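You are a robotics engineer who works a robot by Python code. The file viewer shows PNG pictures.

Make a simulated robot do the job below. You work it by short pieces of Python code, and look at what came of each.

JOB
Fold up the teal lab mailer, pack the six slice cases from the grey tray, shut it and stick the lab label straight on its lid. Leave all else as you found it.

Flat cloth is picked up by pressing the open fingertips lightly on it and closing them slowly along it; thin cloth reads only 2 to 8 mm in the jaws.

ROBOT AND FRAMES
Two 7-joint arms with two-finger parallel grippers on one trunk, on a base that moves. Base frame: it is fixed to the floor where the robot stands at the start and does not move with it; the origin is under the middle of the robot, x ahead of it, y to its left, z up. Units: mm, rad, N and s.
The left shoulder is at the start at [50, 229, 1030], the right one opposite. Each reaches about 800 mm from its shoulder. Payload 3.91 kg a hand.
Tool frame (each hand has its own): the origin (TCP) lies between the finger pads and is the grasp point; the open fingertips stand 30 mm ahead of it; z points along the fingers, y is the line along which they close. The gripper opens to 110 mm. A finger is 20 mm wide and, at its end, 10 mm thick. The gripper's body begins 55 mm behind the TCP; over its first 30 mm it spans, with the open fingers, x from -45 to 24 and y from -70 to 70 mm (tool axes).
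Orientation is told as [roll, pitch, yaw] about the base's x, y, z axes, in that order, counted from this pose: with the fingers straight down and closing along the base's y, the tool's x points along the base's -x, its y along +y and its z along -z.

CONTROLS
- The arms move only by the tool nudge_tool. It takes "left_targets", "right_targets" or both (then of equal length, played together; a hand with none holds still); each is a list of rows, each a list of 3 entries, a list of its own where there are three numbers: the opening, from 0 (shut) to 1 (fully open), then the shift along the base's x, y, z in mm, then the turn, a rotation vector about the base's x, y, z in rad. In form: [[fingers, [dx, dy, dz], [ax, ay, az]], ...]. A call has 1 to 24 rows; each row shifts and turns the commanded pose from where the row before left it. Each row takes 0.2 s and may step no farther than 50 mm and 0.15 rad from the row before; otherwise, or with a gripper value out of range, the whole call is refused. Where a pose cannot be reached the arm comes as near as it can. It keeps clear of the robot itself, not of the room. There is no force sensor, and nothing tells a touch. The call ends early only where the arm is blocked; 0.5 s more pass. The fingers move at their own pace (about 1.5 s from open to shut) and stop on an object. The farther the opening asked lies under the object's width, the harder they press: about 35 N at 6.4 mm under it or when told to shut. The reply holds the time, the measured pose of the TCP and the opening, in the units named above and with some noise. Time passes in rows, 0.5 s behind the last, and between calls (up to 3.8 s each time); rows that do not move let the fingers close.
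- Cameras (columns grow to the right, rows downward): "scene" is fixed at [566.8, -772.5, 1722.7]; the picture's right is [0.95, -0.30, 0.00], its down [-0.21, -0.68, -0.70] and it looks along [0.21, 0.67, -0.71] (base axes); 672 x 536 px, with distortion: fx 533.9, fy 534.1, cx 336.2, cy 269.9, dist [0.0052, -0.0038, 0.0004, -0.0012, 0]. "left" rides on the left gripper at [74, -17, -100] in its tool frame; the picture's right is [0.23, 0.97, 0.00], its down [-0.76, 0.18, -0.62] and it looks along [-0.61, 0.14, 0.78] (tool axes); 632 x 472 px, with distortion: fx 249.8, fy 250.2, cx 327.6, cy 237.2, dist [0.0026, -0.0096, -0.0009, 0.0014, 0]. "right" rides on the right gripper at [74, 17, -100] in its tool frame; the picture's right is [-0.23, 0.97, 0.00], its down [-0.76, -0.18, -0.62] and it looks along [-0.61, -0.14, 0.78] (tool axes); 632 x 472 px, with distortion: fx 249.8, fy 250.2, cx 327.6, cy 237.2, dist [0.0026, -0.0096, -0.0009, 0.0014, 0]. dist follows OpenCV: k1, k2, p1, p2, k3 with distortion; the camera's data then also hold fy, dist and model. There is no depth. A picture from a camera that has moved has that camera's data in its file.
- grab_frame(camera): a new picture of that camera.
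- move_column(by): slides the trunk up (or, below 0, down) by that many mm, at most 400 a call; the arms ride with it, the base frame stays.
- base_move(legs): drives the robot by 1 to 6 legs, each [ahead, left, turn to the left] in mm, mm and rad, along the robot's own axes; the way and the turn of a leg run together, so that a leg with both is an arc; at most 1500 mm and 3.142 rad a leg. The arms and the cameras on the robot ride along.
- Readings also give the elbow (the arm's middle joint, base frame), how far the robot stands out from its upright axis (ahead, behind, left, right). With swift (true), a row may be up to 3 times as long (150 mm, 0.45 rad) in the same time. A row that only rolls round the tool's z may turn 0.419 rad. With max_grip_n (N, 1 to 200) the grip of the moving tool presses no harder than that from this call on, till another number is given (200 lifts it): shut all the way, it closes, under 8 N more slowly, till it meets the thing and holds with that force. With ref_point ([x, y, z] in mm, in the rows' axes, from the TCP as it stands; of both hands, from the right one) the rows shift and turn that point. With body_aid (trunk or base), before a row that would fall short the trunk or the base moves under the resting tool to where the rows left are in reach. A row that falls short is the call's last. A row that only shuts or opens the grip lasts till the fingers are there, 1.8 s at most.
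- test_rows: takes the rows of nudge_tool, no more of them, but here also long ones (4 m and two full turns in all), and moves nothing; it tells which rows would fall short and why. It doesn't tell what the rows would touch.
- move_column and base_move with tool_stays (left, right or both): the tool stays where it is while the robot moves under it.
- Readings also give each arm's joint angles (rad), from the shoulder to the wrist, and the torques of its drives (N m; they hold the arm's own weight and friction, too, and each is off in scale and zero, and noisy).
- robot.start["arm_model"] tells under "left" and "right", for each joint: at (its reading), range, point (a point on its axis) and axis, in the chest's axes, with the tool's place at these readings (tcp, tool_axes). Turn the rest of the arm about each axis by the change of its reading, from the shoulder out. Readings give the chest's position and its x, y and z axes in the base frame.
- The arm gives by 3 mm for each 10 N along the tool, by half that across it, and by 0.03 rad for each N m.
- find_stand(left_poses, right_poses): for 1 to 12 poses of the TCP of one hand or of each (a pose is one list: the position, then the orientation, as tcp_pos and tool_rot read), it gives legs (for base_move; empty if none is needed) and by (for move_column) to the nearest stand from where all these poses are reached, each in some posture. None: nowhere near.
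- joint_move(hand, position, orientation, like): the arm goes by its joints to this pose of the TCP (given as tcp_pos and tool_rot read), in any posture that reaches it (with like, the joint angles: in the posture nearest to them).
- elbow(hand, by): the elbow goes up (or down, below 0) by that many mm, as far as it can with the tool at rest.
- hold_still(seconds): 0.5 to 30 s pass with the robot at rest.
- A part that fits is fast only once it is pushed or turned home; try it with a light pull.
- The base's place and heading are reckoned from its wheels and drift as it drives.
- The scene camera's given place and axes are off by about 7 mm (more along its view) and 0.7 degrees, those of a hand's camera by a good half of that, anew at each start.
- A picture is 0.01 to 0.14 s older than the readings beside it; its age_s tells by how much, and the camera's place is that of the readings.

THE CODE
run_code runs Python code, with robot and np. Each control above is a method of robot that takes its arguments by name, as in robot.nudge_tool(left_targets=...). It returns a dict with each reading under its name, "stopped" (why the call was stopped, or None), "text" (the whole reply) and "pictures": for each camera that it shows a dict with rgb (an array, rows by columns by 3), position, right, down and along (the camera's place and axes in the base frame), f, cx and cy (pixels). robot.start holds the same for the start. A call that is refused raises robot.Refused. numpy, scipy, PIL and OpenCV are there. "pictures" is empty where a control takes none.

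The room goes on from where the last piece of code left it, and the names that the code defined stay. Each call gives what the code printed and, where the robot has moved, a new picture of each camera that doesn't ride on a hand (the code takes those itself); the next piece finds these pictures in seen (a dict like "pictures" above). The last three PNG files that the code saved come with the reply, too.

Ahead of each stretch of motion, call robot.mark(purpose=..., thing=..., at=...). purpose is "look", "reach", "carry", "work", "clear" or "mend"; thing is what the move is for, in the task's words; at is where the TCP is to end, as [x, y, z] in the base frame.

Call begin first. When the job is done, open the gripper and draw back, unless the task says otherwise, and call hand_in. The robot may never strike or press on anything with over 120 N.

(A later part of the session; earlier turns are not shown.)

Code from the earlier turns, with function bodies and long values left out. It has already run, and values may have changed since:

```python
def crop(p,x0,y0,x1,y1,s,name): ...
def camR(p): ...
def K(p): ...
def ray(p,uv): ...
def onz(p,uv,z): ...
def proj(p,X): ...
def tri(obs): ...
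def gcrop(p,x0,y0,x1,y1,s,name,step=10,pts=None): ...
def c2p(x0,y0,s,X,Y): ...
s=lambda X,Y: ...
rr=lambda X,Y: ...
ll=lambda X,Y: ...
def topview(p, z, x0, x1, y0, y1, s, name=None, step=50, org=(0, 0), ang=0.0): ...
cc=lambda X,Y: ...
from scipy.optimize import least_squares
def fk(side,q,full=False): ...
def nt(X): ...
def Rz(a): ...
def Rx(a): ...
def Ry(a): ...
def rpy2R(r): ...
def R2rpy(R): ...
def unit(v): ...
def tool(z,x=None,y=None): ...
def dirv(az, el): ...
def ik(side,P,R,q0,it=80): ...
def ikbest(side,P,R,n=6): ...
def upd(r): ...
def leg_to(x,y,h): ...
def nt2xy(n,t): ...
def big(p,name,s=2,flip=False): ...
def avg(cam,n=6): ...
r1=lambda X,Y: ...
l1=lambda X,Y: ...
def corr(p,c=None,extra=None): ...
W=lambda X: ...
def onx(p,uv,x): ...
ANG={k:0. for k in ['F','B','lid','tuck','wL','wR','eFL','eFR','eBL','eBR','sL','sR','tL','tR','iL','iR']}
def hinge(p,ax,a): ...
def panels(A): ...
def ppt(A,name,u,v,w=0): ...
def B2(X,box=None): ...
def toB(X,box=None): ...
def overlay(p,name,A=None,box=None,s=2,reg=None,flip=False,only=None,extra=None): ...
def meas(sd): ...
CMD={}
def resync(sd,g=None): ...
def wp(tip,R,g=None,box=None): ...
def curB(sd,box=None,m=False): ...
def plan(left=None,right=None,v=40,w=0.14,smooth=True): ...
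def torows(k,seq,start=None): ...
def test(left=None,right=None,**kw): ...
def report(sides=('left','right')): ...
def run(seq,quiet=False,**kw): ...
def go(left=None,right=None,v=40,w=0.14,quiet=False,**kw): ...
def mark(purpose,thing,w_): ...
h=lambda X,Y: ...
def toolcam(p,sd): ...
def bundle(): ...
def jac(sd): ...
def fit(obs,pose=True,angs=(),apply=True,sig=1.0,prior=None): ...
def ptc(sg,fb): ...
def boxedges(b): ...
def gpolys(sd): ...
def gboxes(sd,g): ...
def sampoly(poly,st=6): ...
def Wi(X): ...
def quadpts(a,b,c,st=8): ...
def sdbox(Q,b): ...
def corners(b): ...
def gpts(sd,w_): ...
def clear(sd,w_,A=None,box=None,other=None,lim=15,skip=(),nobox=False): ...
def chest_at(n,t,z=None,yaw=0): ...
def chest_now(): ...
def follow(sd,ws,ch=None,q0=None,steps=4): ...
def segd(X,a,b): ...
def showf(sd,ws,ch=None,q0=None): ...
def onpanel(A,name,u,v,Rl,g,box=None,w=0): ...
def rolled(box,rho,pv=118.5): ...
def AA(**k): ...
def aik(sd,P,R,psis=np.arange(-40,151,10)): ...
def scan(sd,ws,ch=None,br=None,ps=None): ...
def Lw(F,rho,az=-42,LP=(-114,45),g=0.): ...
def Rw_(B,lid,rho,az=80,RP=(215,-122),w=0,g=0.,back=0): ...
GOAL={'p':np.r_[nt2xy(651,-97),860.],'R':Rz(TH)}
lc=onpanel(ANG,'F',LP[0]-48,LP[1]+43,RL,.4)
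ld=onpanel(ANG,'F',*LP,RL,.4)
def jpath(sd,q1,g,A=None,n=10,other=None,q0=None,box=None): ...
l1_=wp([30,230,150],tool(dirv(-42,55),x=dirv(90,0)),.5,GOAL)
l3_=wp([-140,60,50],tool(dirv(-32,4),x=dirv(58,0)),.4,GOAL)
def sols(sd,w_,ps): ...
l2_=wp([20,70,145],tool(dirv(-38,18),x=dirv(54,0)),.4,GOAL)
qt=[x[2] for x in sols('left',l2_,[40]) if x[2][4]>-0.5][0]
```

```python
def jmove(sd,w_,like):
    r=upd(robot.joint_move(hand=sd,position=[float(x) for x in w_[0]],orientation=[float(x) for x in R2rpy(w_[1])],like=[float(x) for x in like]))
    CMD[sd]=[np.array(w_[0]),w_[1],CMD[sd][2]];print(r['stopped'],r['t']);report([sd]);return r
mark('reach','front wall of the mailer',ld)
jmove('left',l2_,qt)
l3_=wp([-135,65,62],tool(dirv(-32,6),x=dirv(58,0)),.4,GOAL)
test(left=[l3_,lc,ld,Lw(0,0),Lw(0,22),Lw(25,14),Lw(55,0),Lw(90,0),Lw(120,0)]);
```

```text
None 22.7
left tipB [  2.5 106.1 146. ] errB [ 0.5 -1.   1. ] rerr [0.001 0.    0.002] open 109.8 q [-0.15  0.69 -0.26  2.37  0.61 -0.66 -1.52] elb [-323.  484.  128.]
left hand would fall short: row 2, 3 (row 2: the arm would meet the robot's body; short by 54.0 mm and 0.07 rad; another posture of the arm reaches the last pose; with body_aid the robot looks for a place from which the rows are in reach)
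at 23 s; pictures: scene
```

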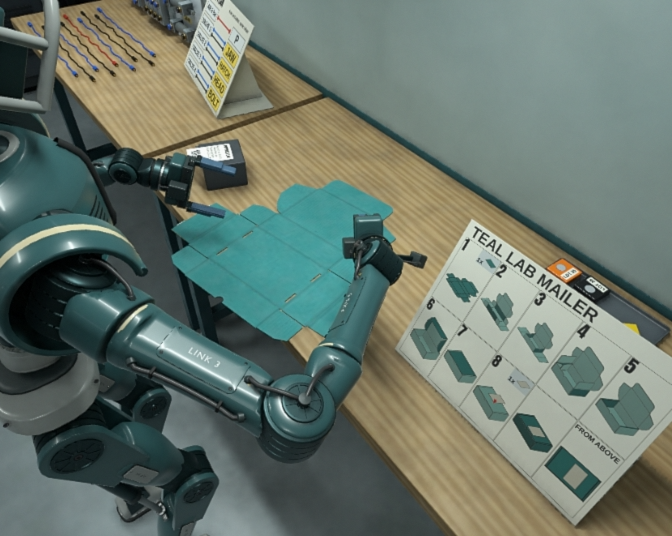

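```python
for az,LP in [(-48,(-118,55)),(-50,(-120,65)),(-55,(-124,62)),(-50,(-120,75))]:
    RL=tool(dirv(az,0),x=dirv(az+90,0));ld=onpanel(ANG,'F',*LP,RL,.4);lc=onpanel(ANG,'F',LP[0]-45,LP[1]+60,RL,.4)
    l3_=wp([-150,135,60],tool(dirv(az,6),x=dirv(az+90,0)),.4)
    print(az,LP,clear('left',ld,skip=['F']),clear('left',lc))
    test(left=[l3_,lc,ld]+[Lw(f,r_,az,LP) for f,r_ in [(0,0),(0,22),(25,14),(55,0),(90,0),(120,0)]]);
```

```text
-48 (-118, 55) {'eFL': (13, 'body')} {}
left hand would fall short: row 3 (row 3: the arm would meet the robot's body; short by 30.0 mm and 0.0 rad; another posture of the arm reaches the last pose; with body_aid the robot looks for a place from which the rows are in reach)
-50 (-120, 65) {'eFL': (13, 'body')} {}
every row is in reach
-55 (-124, 62) {'eFL': (10, 'body')} {}
every row is in reach
-50 (-120, 75) {'eFL': (14, 'body')} {}
every row is in reach
at 23 s; pictures: scene
```

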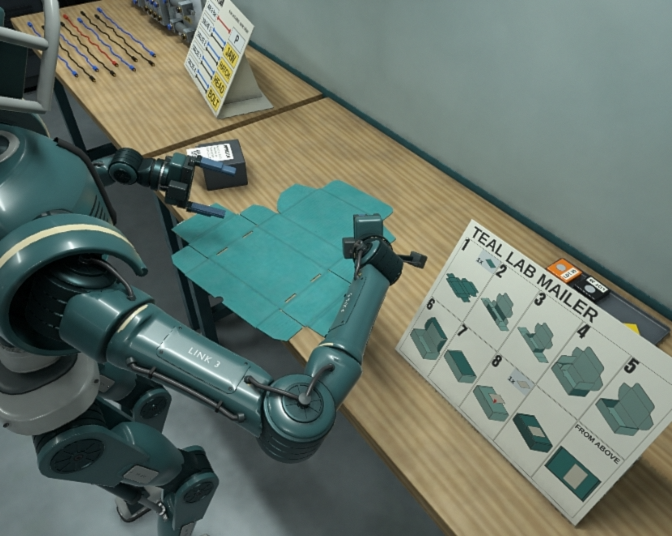

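```python
az,LP=-50,(-119,65)
RL=tool(dirv(az,0),x=dirv(az+90,0));ld=onpanel(ANG,'F',*LP,RL,.35);lc=onpanel(ANG,'F',LP[0]-46,LP[1]+60,RL,.35)
l3_=wp([-150,135,60],tool(dirv(az,6),x=dirv(az+90,0)),.35)
for f,r_ in [(0,0),(0,22),(25,14),(55,0),(90,0),(110,0),(125,0)]: print(f,r_,clear('left',Lw(f,r_,az,LP),AA(F=f),rolled(GOAL,r_),skip=['F'],lim=30))
mark('reach','front wall of the mailer',ld)
go(left=[l3_,lc],v=[40,25])
L6=avg('left',4);overlay(L6,'l.png');
```

```text
0 0 {'F': (19, 'c-'), 'eFL': (0, 'F+')}
0 22 {'F': (19, 'c-'), 'eFL': (0, 'F+')}
25 14 {'F': (19, 'c-'), 'eFL': (0, 'F+')}
55 0 {'F': (19, 'c-'), 'eFL': (0, 'F+')}
90 0 {'F': (19, 'c-'), 'eFL': (0, 'F+')}
110 0 {'floor': (30, 'f+'), 'F': (19, 'c-'), 'eFL': (0, 'F+')}
125 0 {'floor': (23, 'f+'), 'F': (19, 'c-'), 'eFL': (0, 'F+'), 'table': (24, 'f+')}
left tipB [-165.8  123.    -0.4] errB [-0.9 -2.1 -1.2] rerr [-0.     0.001  0.005] open 38.3 q [-0.68  0.65 -0.52  1.96  0.3   0.52 -1.74] elb [-454.  500.  166.]
at 25 s; pictures: scene, l.png
```

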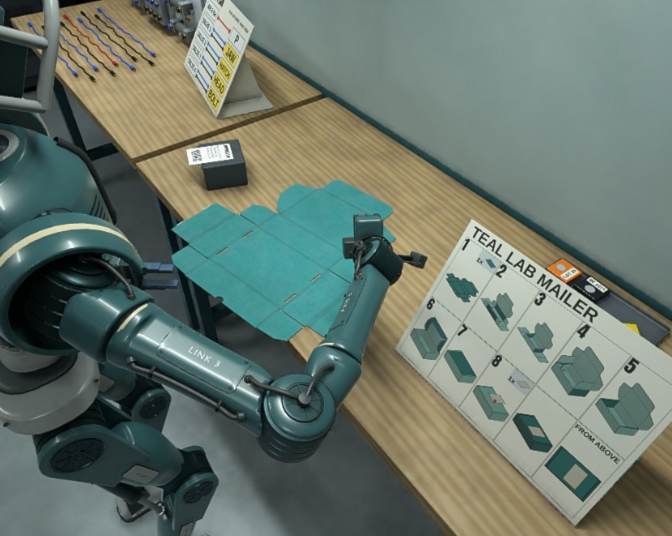

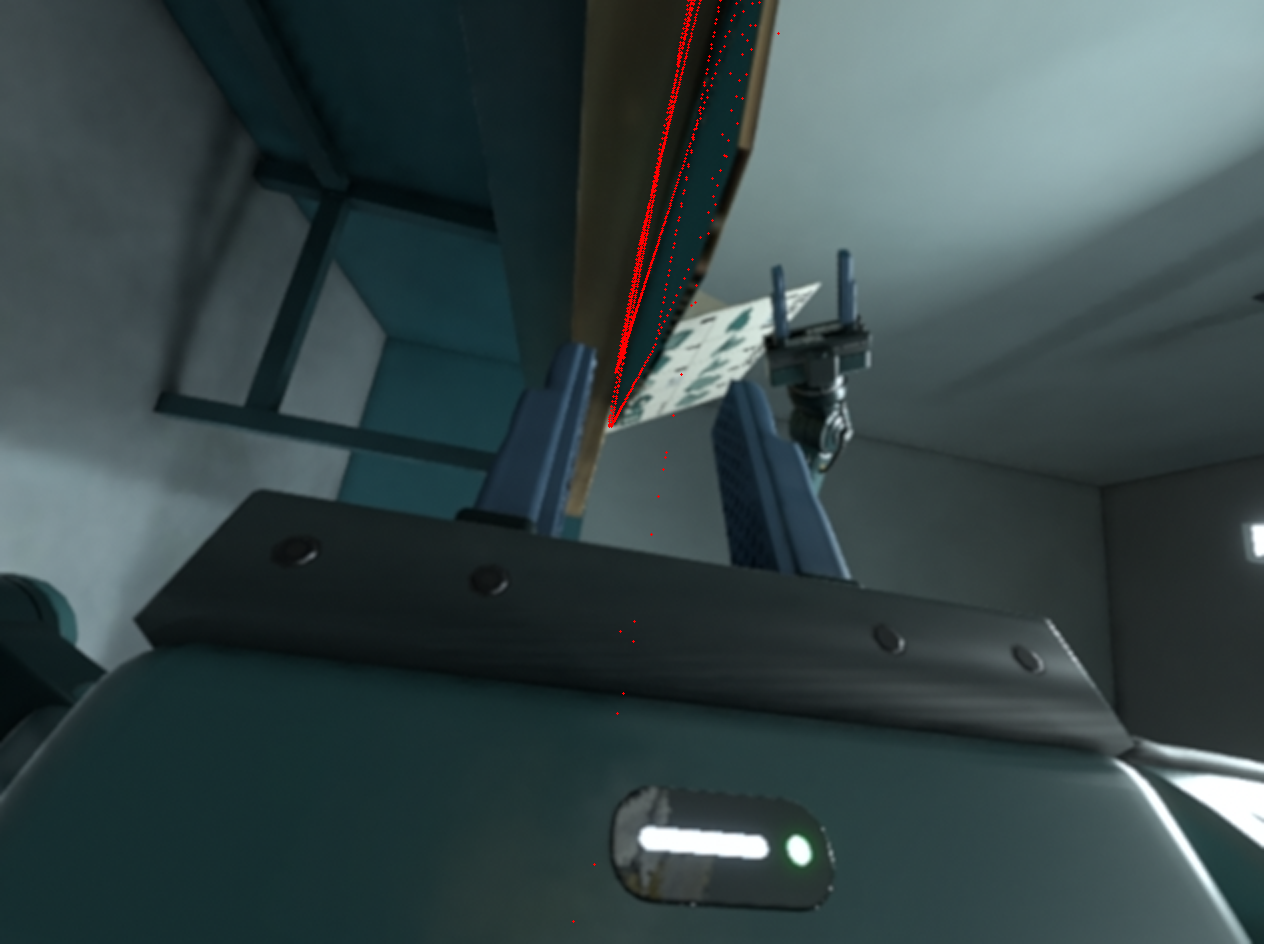

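```python
go(left=[ld],v=25,quiet=True) if False else None
seq=plan(left=[ld,(ld[0],ld[1],0.)],v=25);run(seq)
mark('carry','teal lab mailer',Lw(0,22,az,LP))
go(left=[Lw(0,0,az,LP)]+[Lw(0,r_,az,LP) for r_ in (4,9,14,18,22)],v=15,w=.09)
BOX=dict(GOAL);BR=rolled(GOAL,22)
S7=avg('scene',6);R7=avg('right',4);L7=avg('left',4)
overlay(R7,'r.png',box=BR);overlay(L7,'l.png',box=BR);overlay(S7,'s.png',box=BR,s=4,reg=(130,130,450,380));
```

```text
left tipB [-119.6   63.6    1.2] errB [-0.7 -1.5  0.4] rerr [-0.    -0.     0.003] open 3.1 q [-0.48  0.5  -0.59  1.91  0.27  0.34 -1.73] elb [-427.  451.  119.]
left tipB [-134.   134.2   21.1] errB [ 0.5 -0.7  0.3] rerr [ 0.004 -0.007 -0.008] open 3.1 q [-0.33  0.8  -0.77  1.72  0.31  0.93 -1.31] elb [-361.  511.  152.]
at 30 s; pictures: scene, r.png, l.png, s.png
```

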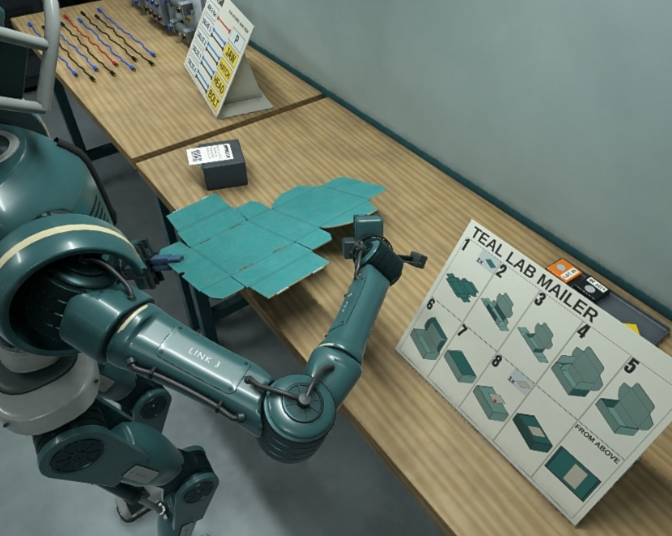

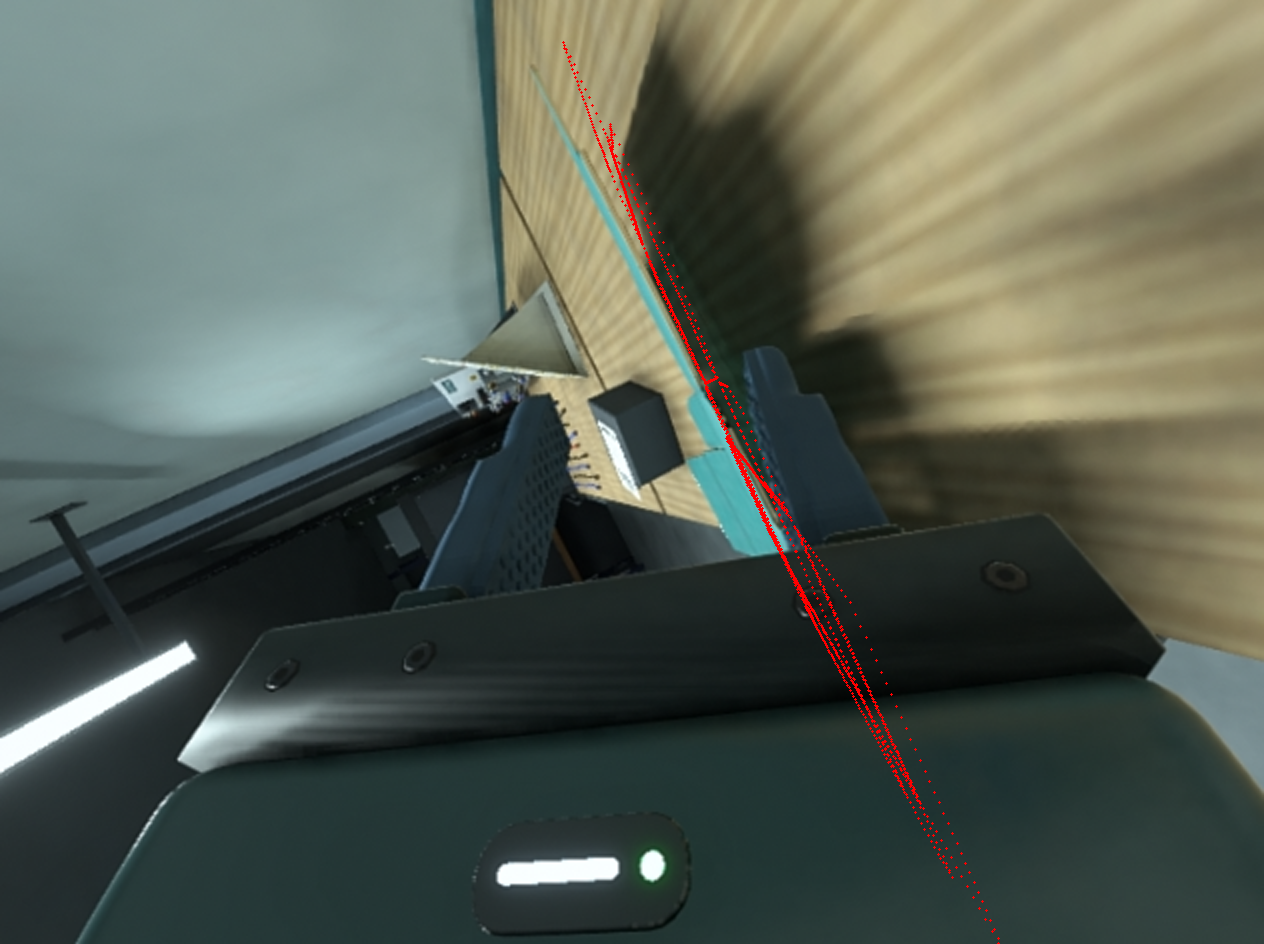

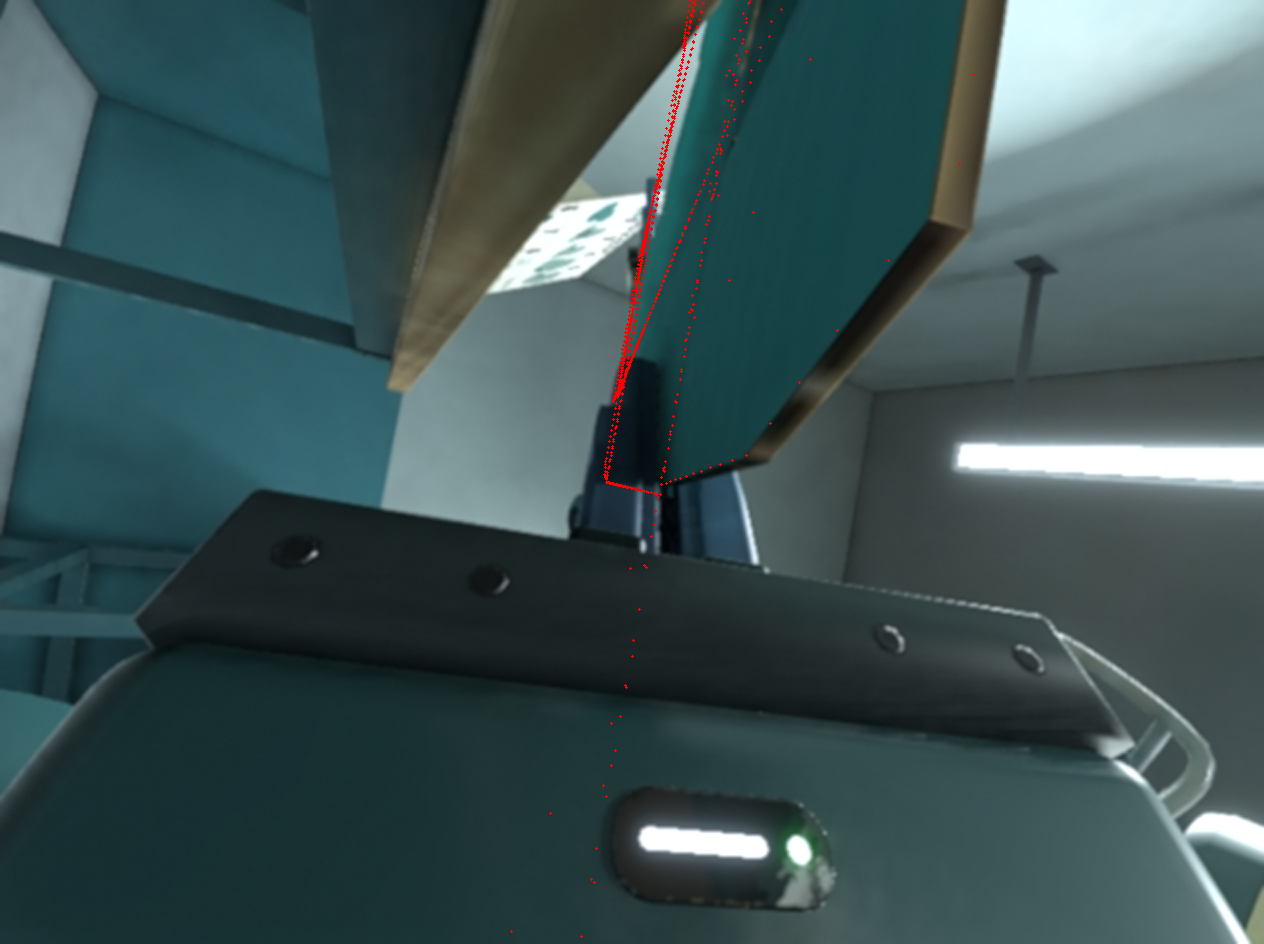

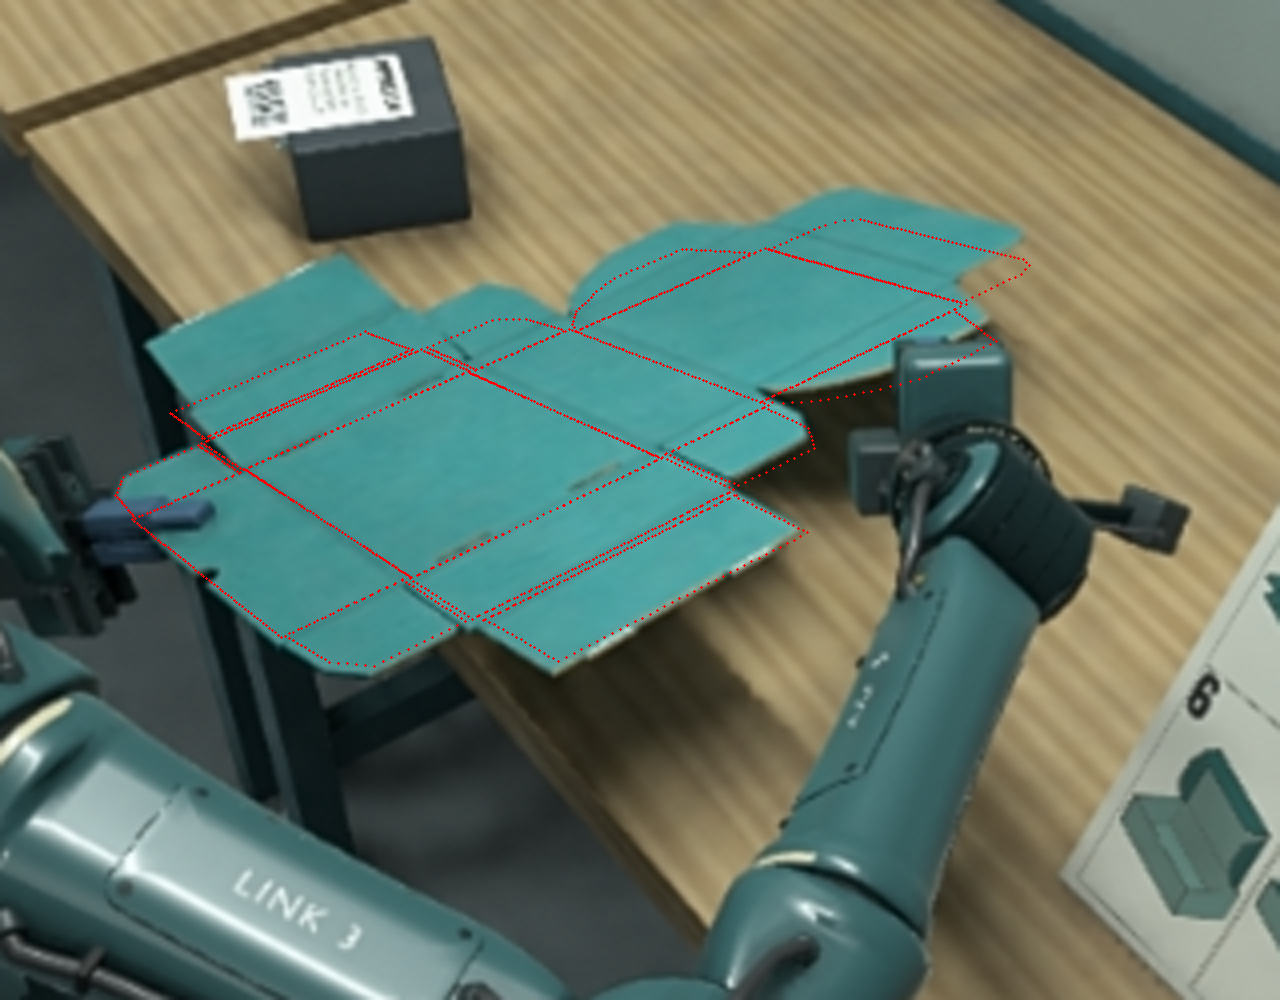

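```python
TK=3.0;SP={k:sampoly(v[1]) for k,v in panels(ANG).items()}
GOAL['p'][2]=859.3;BOX={'p':GOAL['p'].copy(),'R':GOAL['R'].copy()};BR=rolled(GOAL,22)
s4=lambda X,Y:c2p(130,130,4,X,Y)
def fit2(obs,box,angs,prior=None):
    pcs={id(o[0]):corr(o[0]) for o in obs}
    def res(x):
        A=dict(ANG);A.update(dict(zip(angs,x)));P_=panels(A);o=[]
        for p,nm,uv,px in obs:
            X=(P_[nm][0]@np.array([uv[0],uv[1],TK/2+(uv[2] if len(uv)>2 else 0),1]))[:3];o+=list(proj(pcs[id(p)],B2(X,box))[0]-px)
        return np.r_[o,(x-[ANG[k] for k in angs])*(prior or 1e-3)]
    so=least_squares(res,[ANG[k] for k in angs],loss='soft_l1');print(so.fun[:2*len(obs)].reshape(-1,2).round(1).tolist(),dict(zip(angs,so.x.round(1))))
    A=dict(ANG);A.update(dict(zip(angs,so.x)));return A
A7=fit2([(S7,'wR',(270,-170,1.5),s4(989,316)),(R7,'wR',(270,-170),h(583,150)),(S7,'B',(149,-110,1.5),s4(762,388)),(S7,'eBR',(130,-188.5,1.5),s4(808,436)),(S7,'lid',(293,-105,1.5),s4(957,277)),(R7,'tuck',(357,-97),h(532,65)),(S7,'tuck',(357,-97,1.5),s4(1023,235))],BR,['B','lid','wR','tuck','eBR'],prior=.05)
overlay(R7,'r.png',A=A7,box=BR,s=4,reg=(230,0,430,300));overlay(S7,'s.png',A=A7,box=BR,s=4,reg=(130,130,450,380));
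```

```text
[[0.1, -0.2], [-0.7, -3.9], [-1.1, 0.1], [0.6, -0.2], [-2.0, 0.3], [-0.1, -0.9], [-0.4, -1.1]] {'B': np.float64(5.6), 'lid': np.float64(-1.9), 'wR': np.float64(-0.3), 'tuck': np.float64(0.3), 'eBR': np.float64(0.5)}
at 30 s; pictures: r.png, s.png
```

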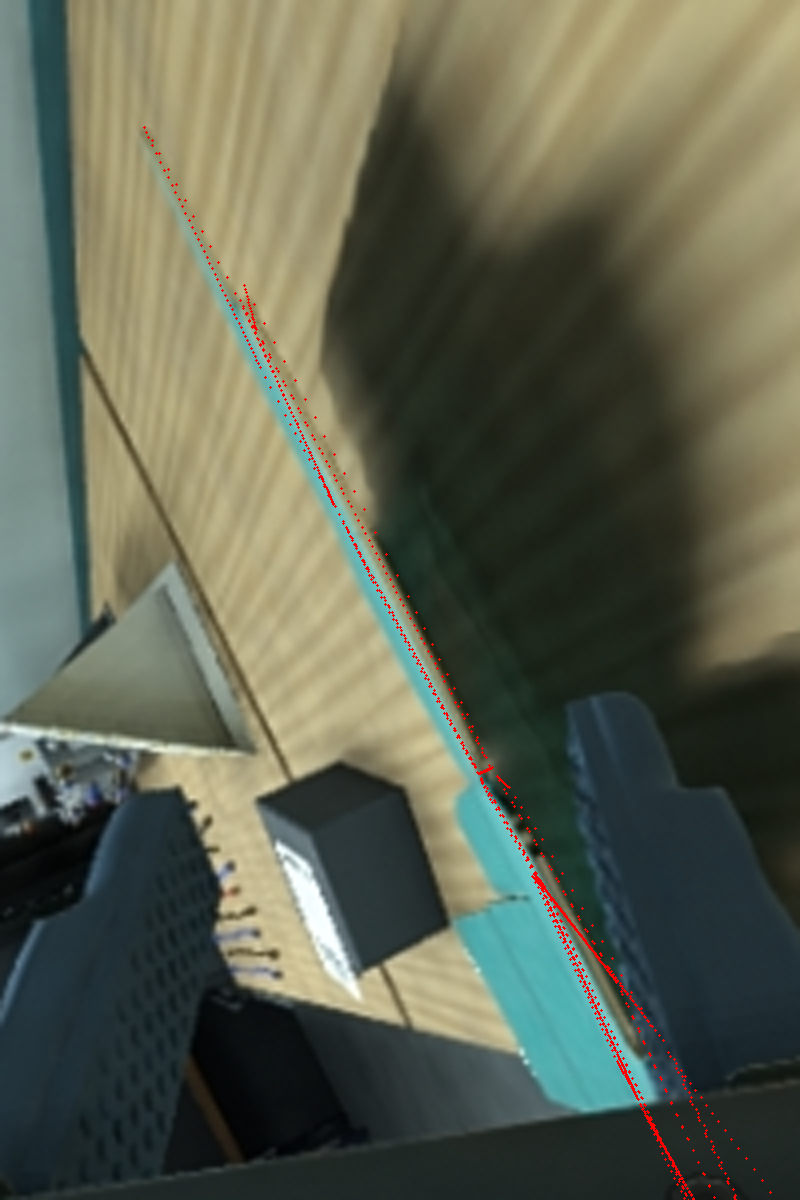

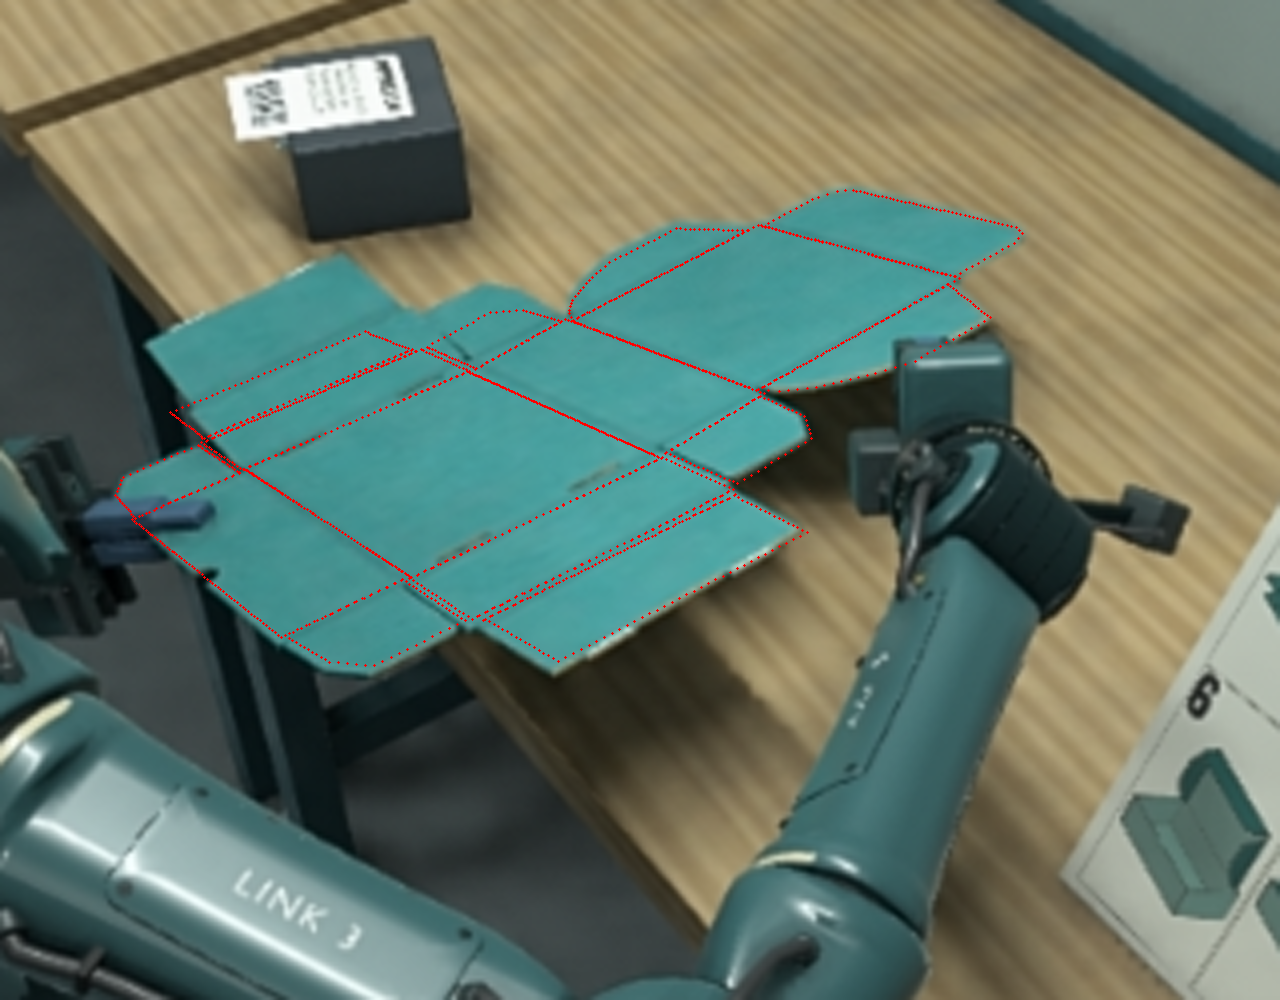

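```python
def Rw_(B,lid,rho,az=72,RP=(220,-122),w=0,g=0.,back=0):
    d=dirv(az,0);return onpanel(AA(B=B,lid=lid,wR=w),'wR',RP[0]-back*d[0],RP[1]-back*d[1],tool(d,x=dirv(az-90,0)),g,rolled(GOAL,rho))
L_=lambda F,rho:Lw(F,rho,az,LP)
prog=[(0,4,0,22),(4,14,0,19),(12,28,0,14),(24,42,0,8),(40,58,0,2),(56,74,0,0),(75,90,0,0),(95,102,-12,0),(112,112,-22,0)]
rp=Rw_(4,0,22,g=.42,back=62);rq=Rw_(4,0,22,g=.42)
print(clear('right',rp,A7,BR,lim=40),clear('right',rq,A7,BR,lim=40,skip=['wR']))
for F,B,lid,rho in prog:
    A=AA(F=F,B=B,lid=lid);print(F,B,clear('right',Rw_(B,lid,rho),A,rolled(GOAL,rho),skip=['wR','lid'],lim=30),clear('left',L_(F,rho),A,rolled(GOAL,rho),skip=['F','eFL'],lim=18))
test(right=[rp,rq]+[Rw_(B,lid,rho) for F,B,lid,rho in prog],left=[None,None]+[L_(F,rho) for F,B,lid,rho in prog]);
mark('reach','lid wing of the mailer',rq)
go(right=[rp],v=30)
R8=avg('right',4);overlay(R8,'r.png',A=A7,box=BR);
```

```text
{'card': (34, 'wrist'), 'wR': (26, 'f-')} {'lid': (24, 'f-'), 'wR': (36, 'c-'), 'eBR': (19, 'aux')}
0 4 {'wR': (29, 'c-'), 'eBR': (19, 'aux')} {'eFL': (11, 'c+')}
4 14 {'wR': (29, 'c-'), 'eBR': (19, 'aux')} {'eFL': (11, 'c+')}
12 28 {'card': (29, 'wrist'), 'wR': (29, 'c-'), 'eBR': (19, 'aux')} {'eFL': (11, 'c+')}
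24 42 {'card': (21, 'wrist'), 'wR': (29, 'c-'), 'eBR': (19, 'aux')} {'eFL': (11, 'c+')}
40 58 {'card': (13, 'wrist'), 'wR': (29, 'c-'), 'eBR': (19, 'aux'), 'table': (20, 'wrist')} {'eFL': (11, 'c+')}
56 74 {'card': (20, 'wrist'), 'wR': (29, 'c-'), 'eBR': (19, 'aux'), 'table': (16, 'wrist')} {'eFL': (11, 'c+')}
75 90 {'wR': (29, 'c-'), 'eBR': (19, 'aux'), 'table': (28, 'wrist')} {'eFL': (11, 'c+')}
95 102 {'wR': (29, 'c-'), 'eBR': (19, 'aux'), 'table': (26, 'wrist')} {'eFL': (11, 'c+')}
112 112 {'wR': (29, 'c-'), 'eBR': (18, 'aux'), 'table': (22, 'wrist')} {'wL': (15, 'body2'), 'eFL': (11, 'c+')}
every row is in reach
right tipB [ 201.  -155.4  120.3] errB [ 0.5 -0.  -1.3] rerr [ 0.002  0.005 -0.   ] open 46.3 q [ 0.91  0.64 -0.96  1.18 -0.95  0.88  0.04] elb [-148. -453.  221.]
at 31 s; pictures: scene, r.png
```

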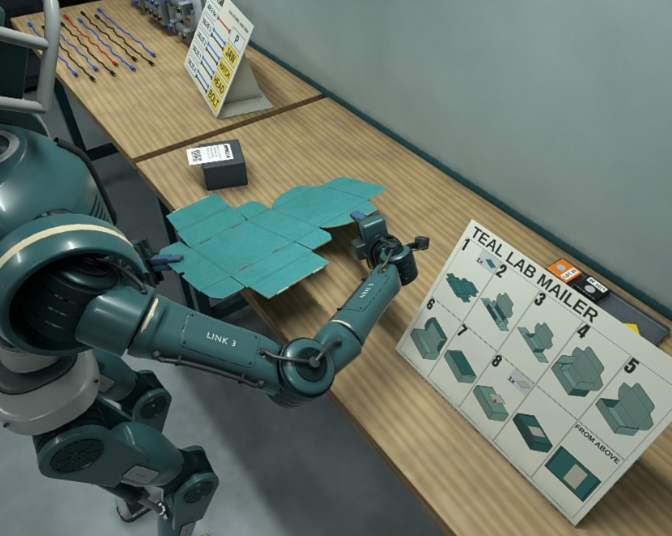

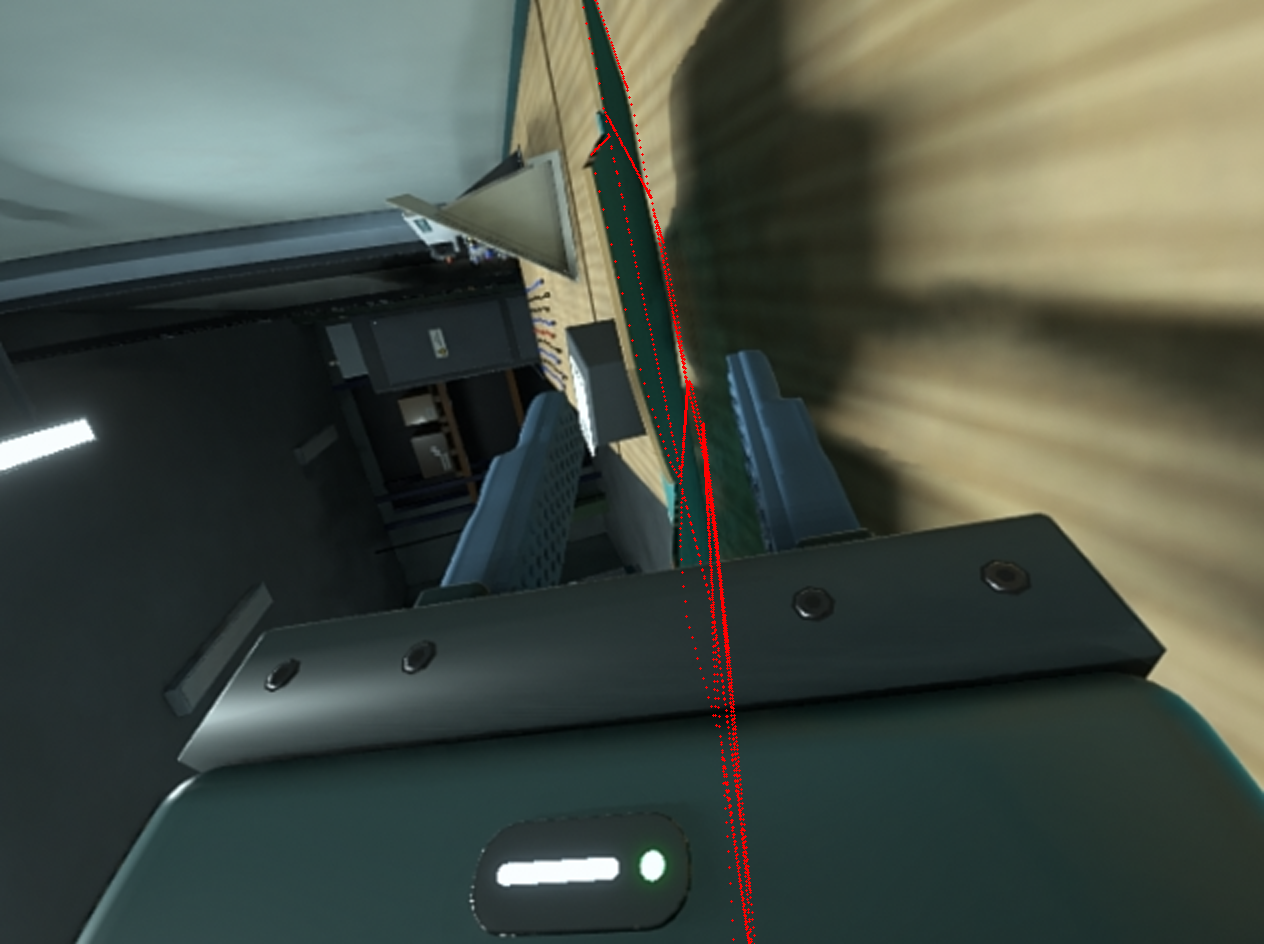

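```python
run(plan(right=[rq,(rq[0],rq[1],0.)],v=25))
def dens(prog,n):
    P_=np.array(prog,float);t=np.arange(len(P_));tt=np.linspace(0,len(P_)-1,n+1)[1:]
    return np.array([np.interp(tt,t,P_[:,i]) for i in range(P_.shape[1])]).T
prog=[(0,4,0,22),(0,14,0,20),(3,28,0,17),(9,42,0,13),(20,58,0,8),(38,74,0,3),(60,86,0,0),(80,88,0,0)]
pp=dens(prog,21)
mark('work','front and back walls of the mailer',Rw_(88,0,0))
go(right=[Rw_(B,lid,rho) for F,B,lid,rho in pp],left=[L_(F,rho) for F,B,lid,rho in pp],w=.148)
ANG.update(F=80,B=88)
def look(sides=('left','right'),reg=(130,100,450,380),A=None,box=None,ov=True):
    global S,Lp,Rp
    only=None if ov else []
    if 'left' in sides: Lp=avg('left',4);overlay(Lp,'l.png',A,box,only=only)
    if 'right' in sides: Rp=avg('right',4);overlay(Rp,'r.png',A,box,only=only)
    S=avg('scene',6);overlay(S,'s.png',A,box,s=4,reg=reg,only=only)
look()
```

```text
right tipB [ 218.6 -101.1  100.5] errB [-1.1 -0.9 -0.3] rerr [ 0.002  0.003 -0.002] open 1.9 q [ 0.93  0.48 -1.    1.05 -0.99  0.82  0.02] elb [-126. -404.  210.]
left tipB [-85.4  66.1  43.5] errB [-1.7  1.1 -0.2] rerr [ 0.003 -0.002 -0.014] open 3.1 q [ 0.64  1.22 -1.24  2.18  1.67 -0.57 -1.12] elb [-278.  467.  275.]
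right tipB [  81.1 -123.7  148.1] errB [ 0.1 -1.8  2.8] rerr [-0.004 -0.005 -0.004] open 1.9 q [ 0.46  0.38 -0.43  1.18 -0.73  1.38 -1.68] elb [-216. -384.  120.]
at 38 s; pictures: scene, l.png, r.png, s.png
```

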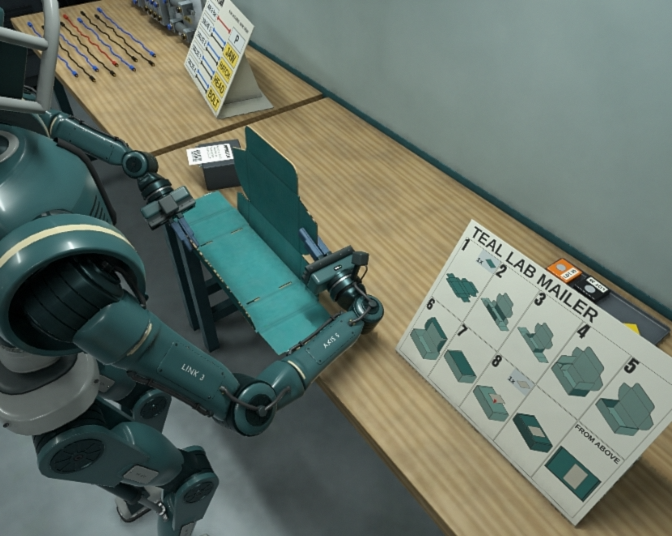

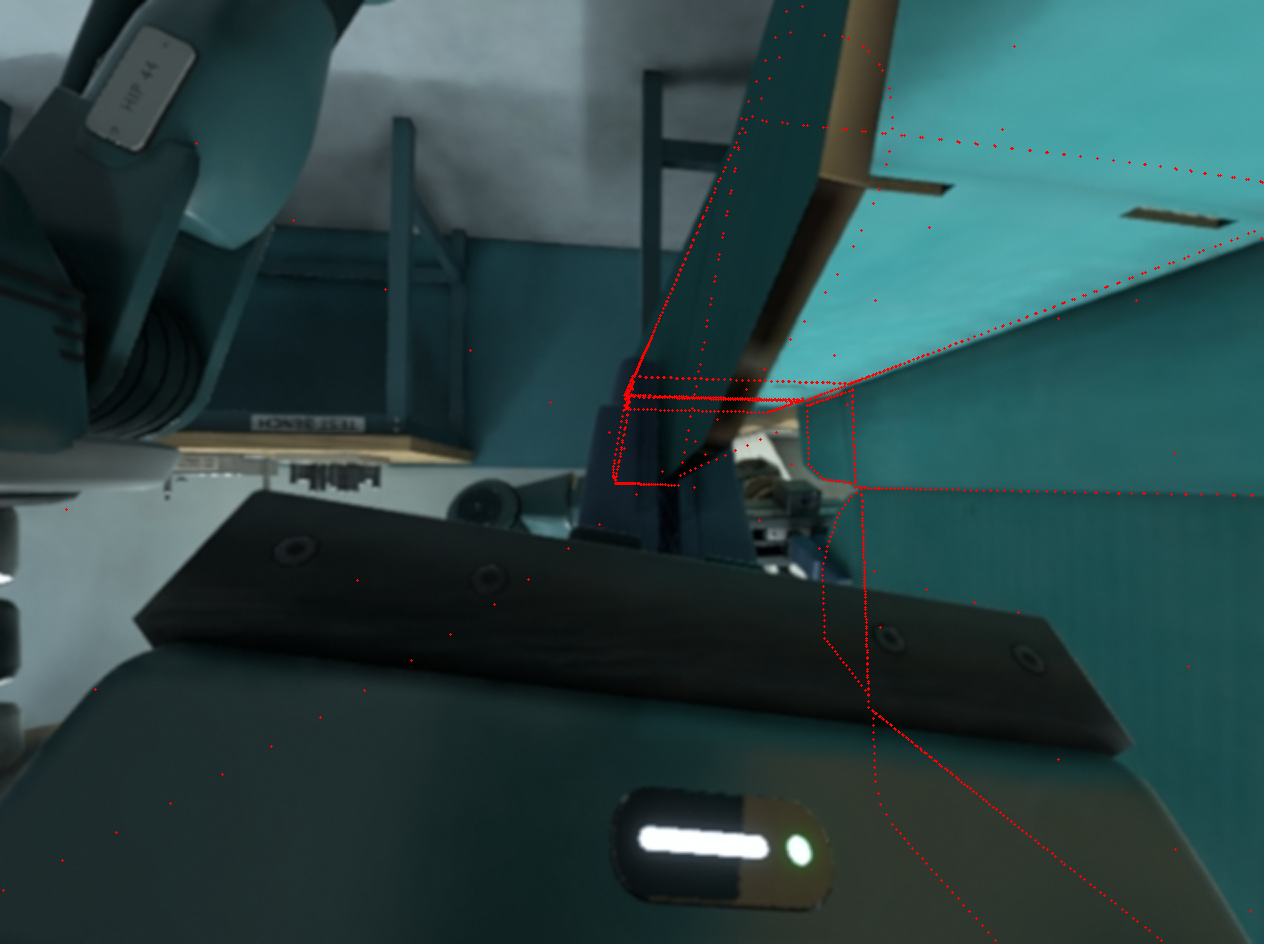

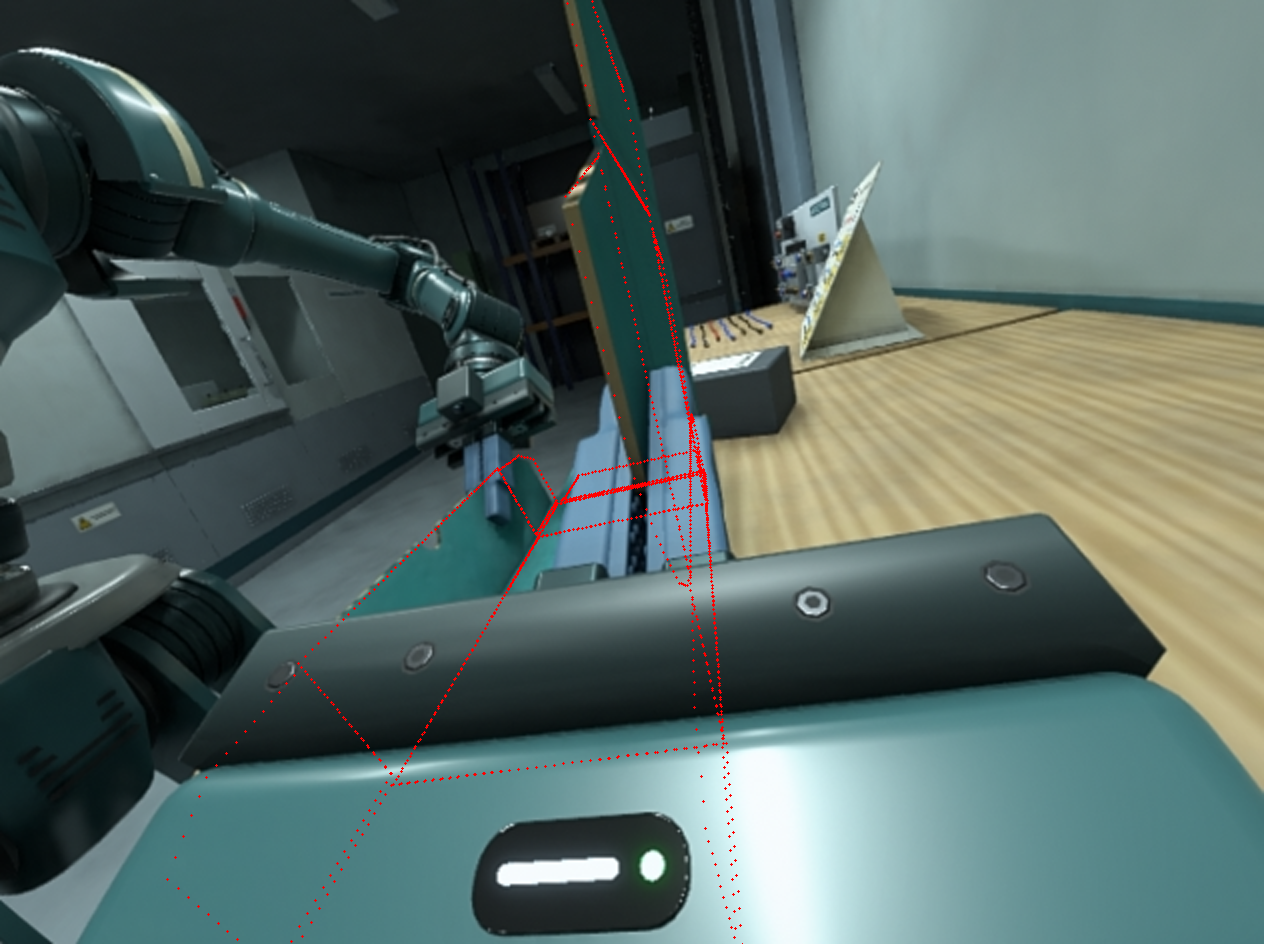

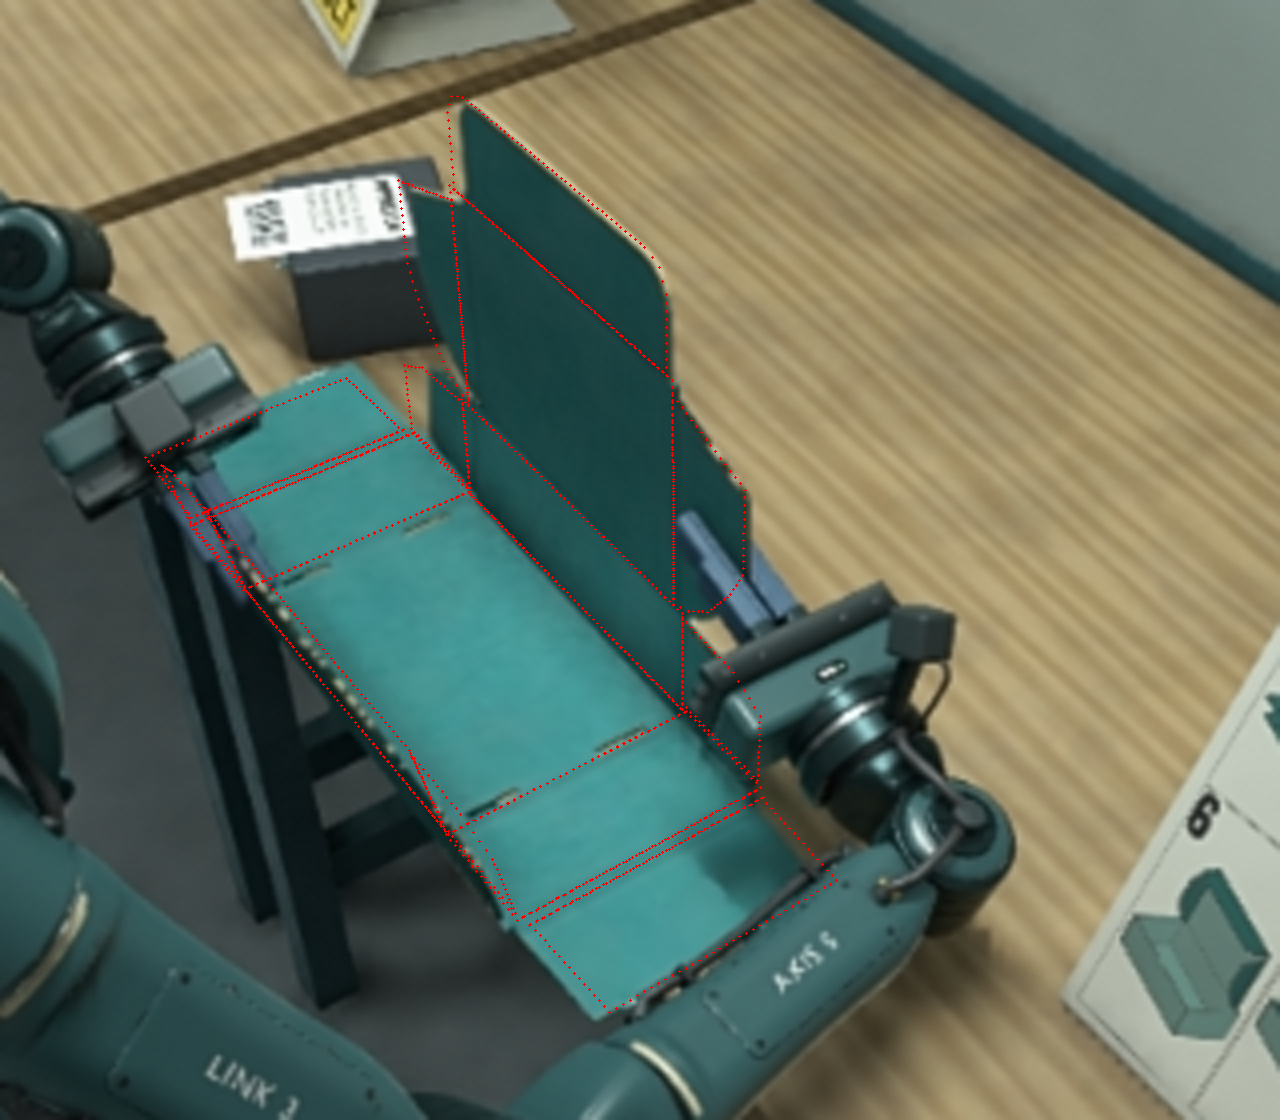

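```python
s4=lambda X,Y:c2p(130,100,4,X,Y)
fit([(S,*ptc('L','B'),s4(428,524)),(S,*ptc('R','B'),s4(620,740)),(S,*ptc('R','F'),s4(492,804)),(S,*ptc('L','F'),s4(305,575)),(Lp,*ptc('L','B'),h(1178,217)),
 (S,'iL',(70.7,266,1.5),s4(355,361)),(S,'iR',(-70.7,-266,1.5),s4(594,1021)),(S,'wL',(270,170),s4(413,188)),(S,'eBL',(130,188.5),s4(431,373)),(S,'wR',(270,-170),s4(747,490)),(S,'lid',(292,106),s4(460,201))],angs=['sL','wL','eBL','B'])
gcrop(S,200,110,320,250,8,'a.png')
```

```text
res [[0.3, -0.2], [0.9, 0.8], [0.6, 0.5], [0.6, -0.3], [-0.2, -3.5], [0.1, -0.0], [0.4, 0.8], [-0.2, -0.9], [-0.3, -1.8], [-0.3, 3.1], [1.1, 0.2]]
box W [ 648.4 -102.7  859.3] yaw -1.58 {'sL': np.float64(6.0), 'wL': np.float64(0.0), 'eBL': np.float64(-7.7), 'B': np.float64(87.3)}
at 38 s; pictures: a.png
```

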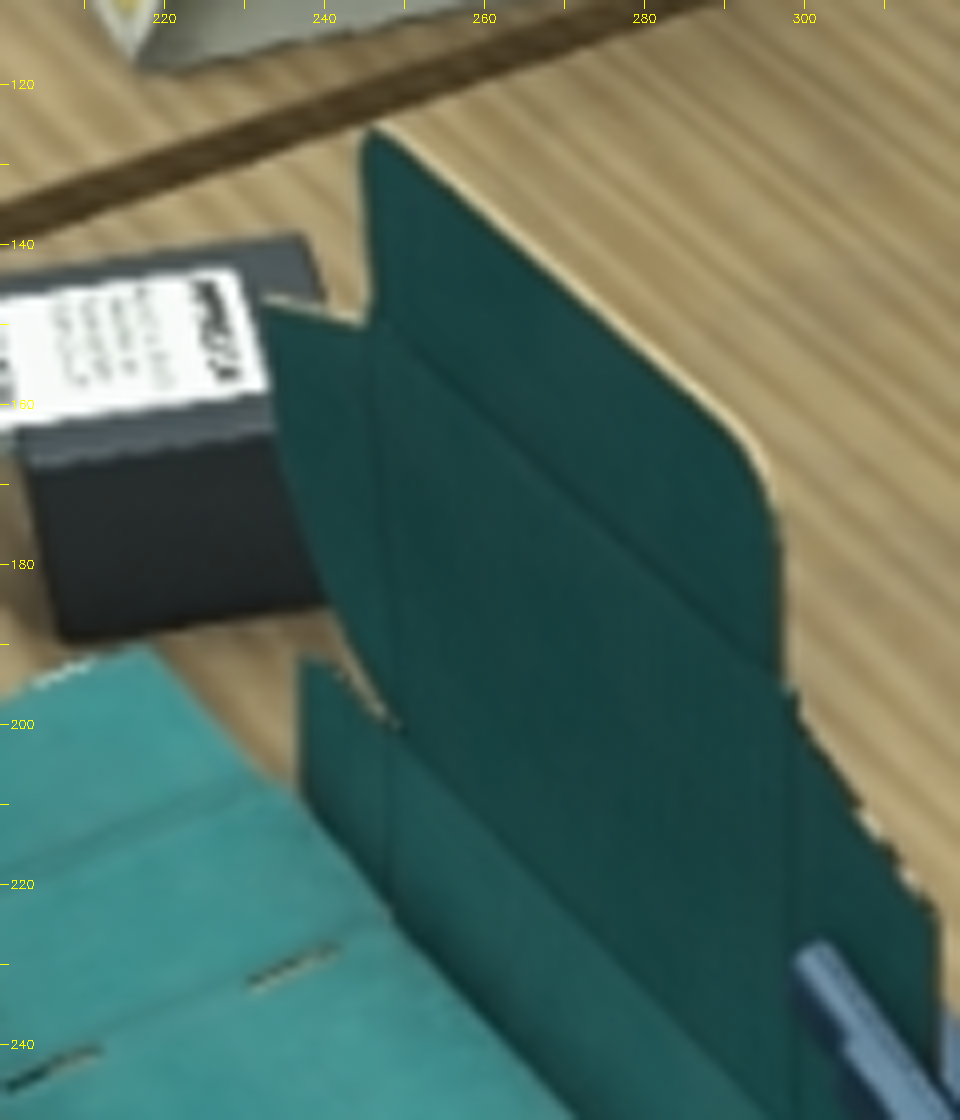

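```python
prog=[(80,88,0,0),(94,98,-20,0),(106,106,-44,0),(106,106,-44,0),(90,90,-28,0)]
pp=dens(prog,12)
off=GOAL['R']@np.array([3,-1,2.])
def Ro(B,lid,g=0.): w_=Rw_(B,lid,0,g=g);return (w_[0]+off,w_[1],g)
for F,B,lid,rho in prog[1:]:
    A=AA(F=F,B=B,lid=lid);print(F,B,clear('right',Ro(B,lid),A,GOAL,skip=['wR','lid'],lim=30),clear('left',L_(F,rho),A,GOAL,skip=['F','eFL'],lim=18))
lo=L_(90,0)
mark('work','front and back walls of the mailer',Ro(90,-28))
go(right=[Ro(B,lid) for F,B,lid,rho in pp]+[Ro(90,-28,.45)],left=[L_(F,rho) for F,B,lid,rho in pp]+[(lo[0],lo[1],.4)],w=.148)
ANG.update(F=90,B=90,lid=-28)
look()
```

```text
94 98 {'wR': (29, 'c-'), 'eBR': (21, 'aux'), 'table': (22, 'wrist')} {'eFL': (11, 'c+')}
106 106 {'wR': (29, 'c-'), 'eBR': (17, 'aux'), 'table': (14, 'wrist')} {'eFL': (11, 'c+')}
106 106 {'wR': (29, 'c-'), 'eBR': (17, 'aux'), 'table': (14, 'wrist')} {'eFL': (11, 'c+')}
90 90 {'wR': (29, 'c-'), 'eBR': (20, 'aux'), 'table': (17, 'wrist')} {'eFL': (11, 'c+')}
left tipB [-75.6  69.4  45.3] errB [-0.3  0.7  0.8] rerr [-0.    -0.001 -0.003] open 43.5 q [ 0.67  1.15 -1.2   2.08  1.8  -0.74 -1.07] elb [-273.  452.  262.]
right tipB [ 118.1 -114.7  138. ] errB [ 0.  -0.6 -1.2] rerr [0.    0.003 0.003] open 49.9 q [ 0.49  0.41 -0.5   1.16 -0.68  1.23 -1.27] elb [-195. -390.  124.]
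at 41 s; pictures: scene, l.png, r.png, s.png
```

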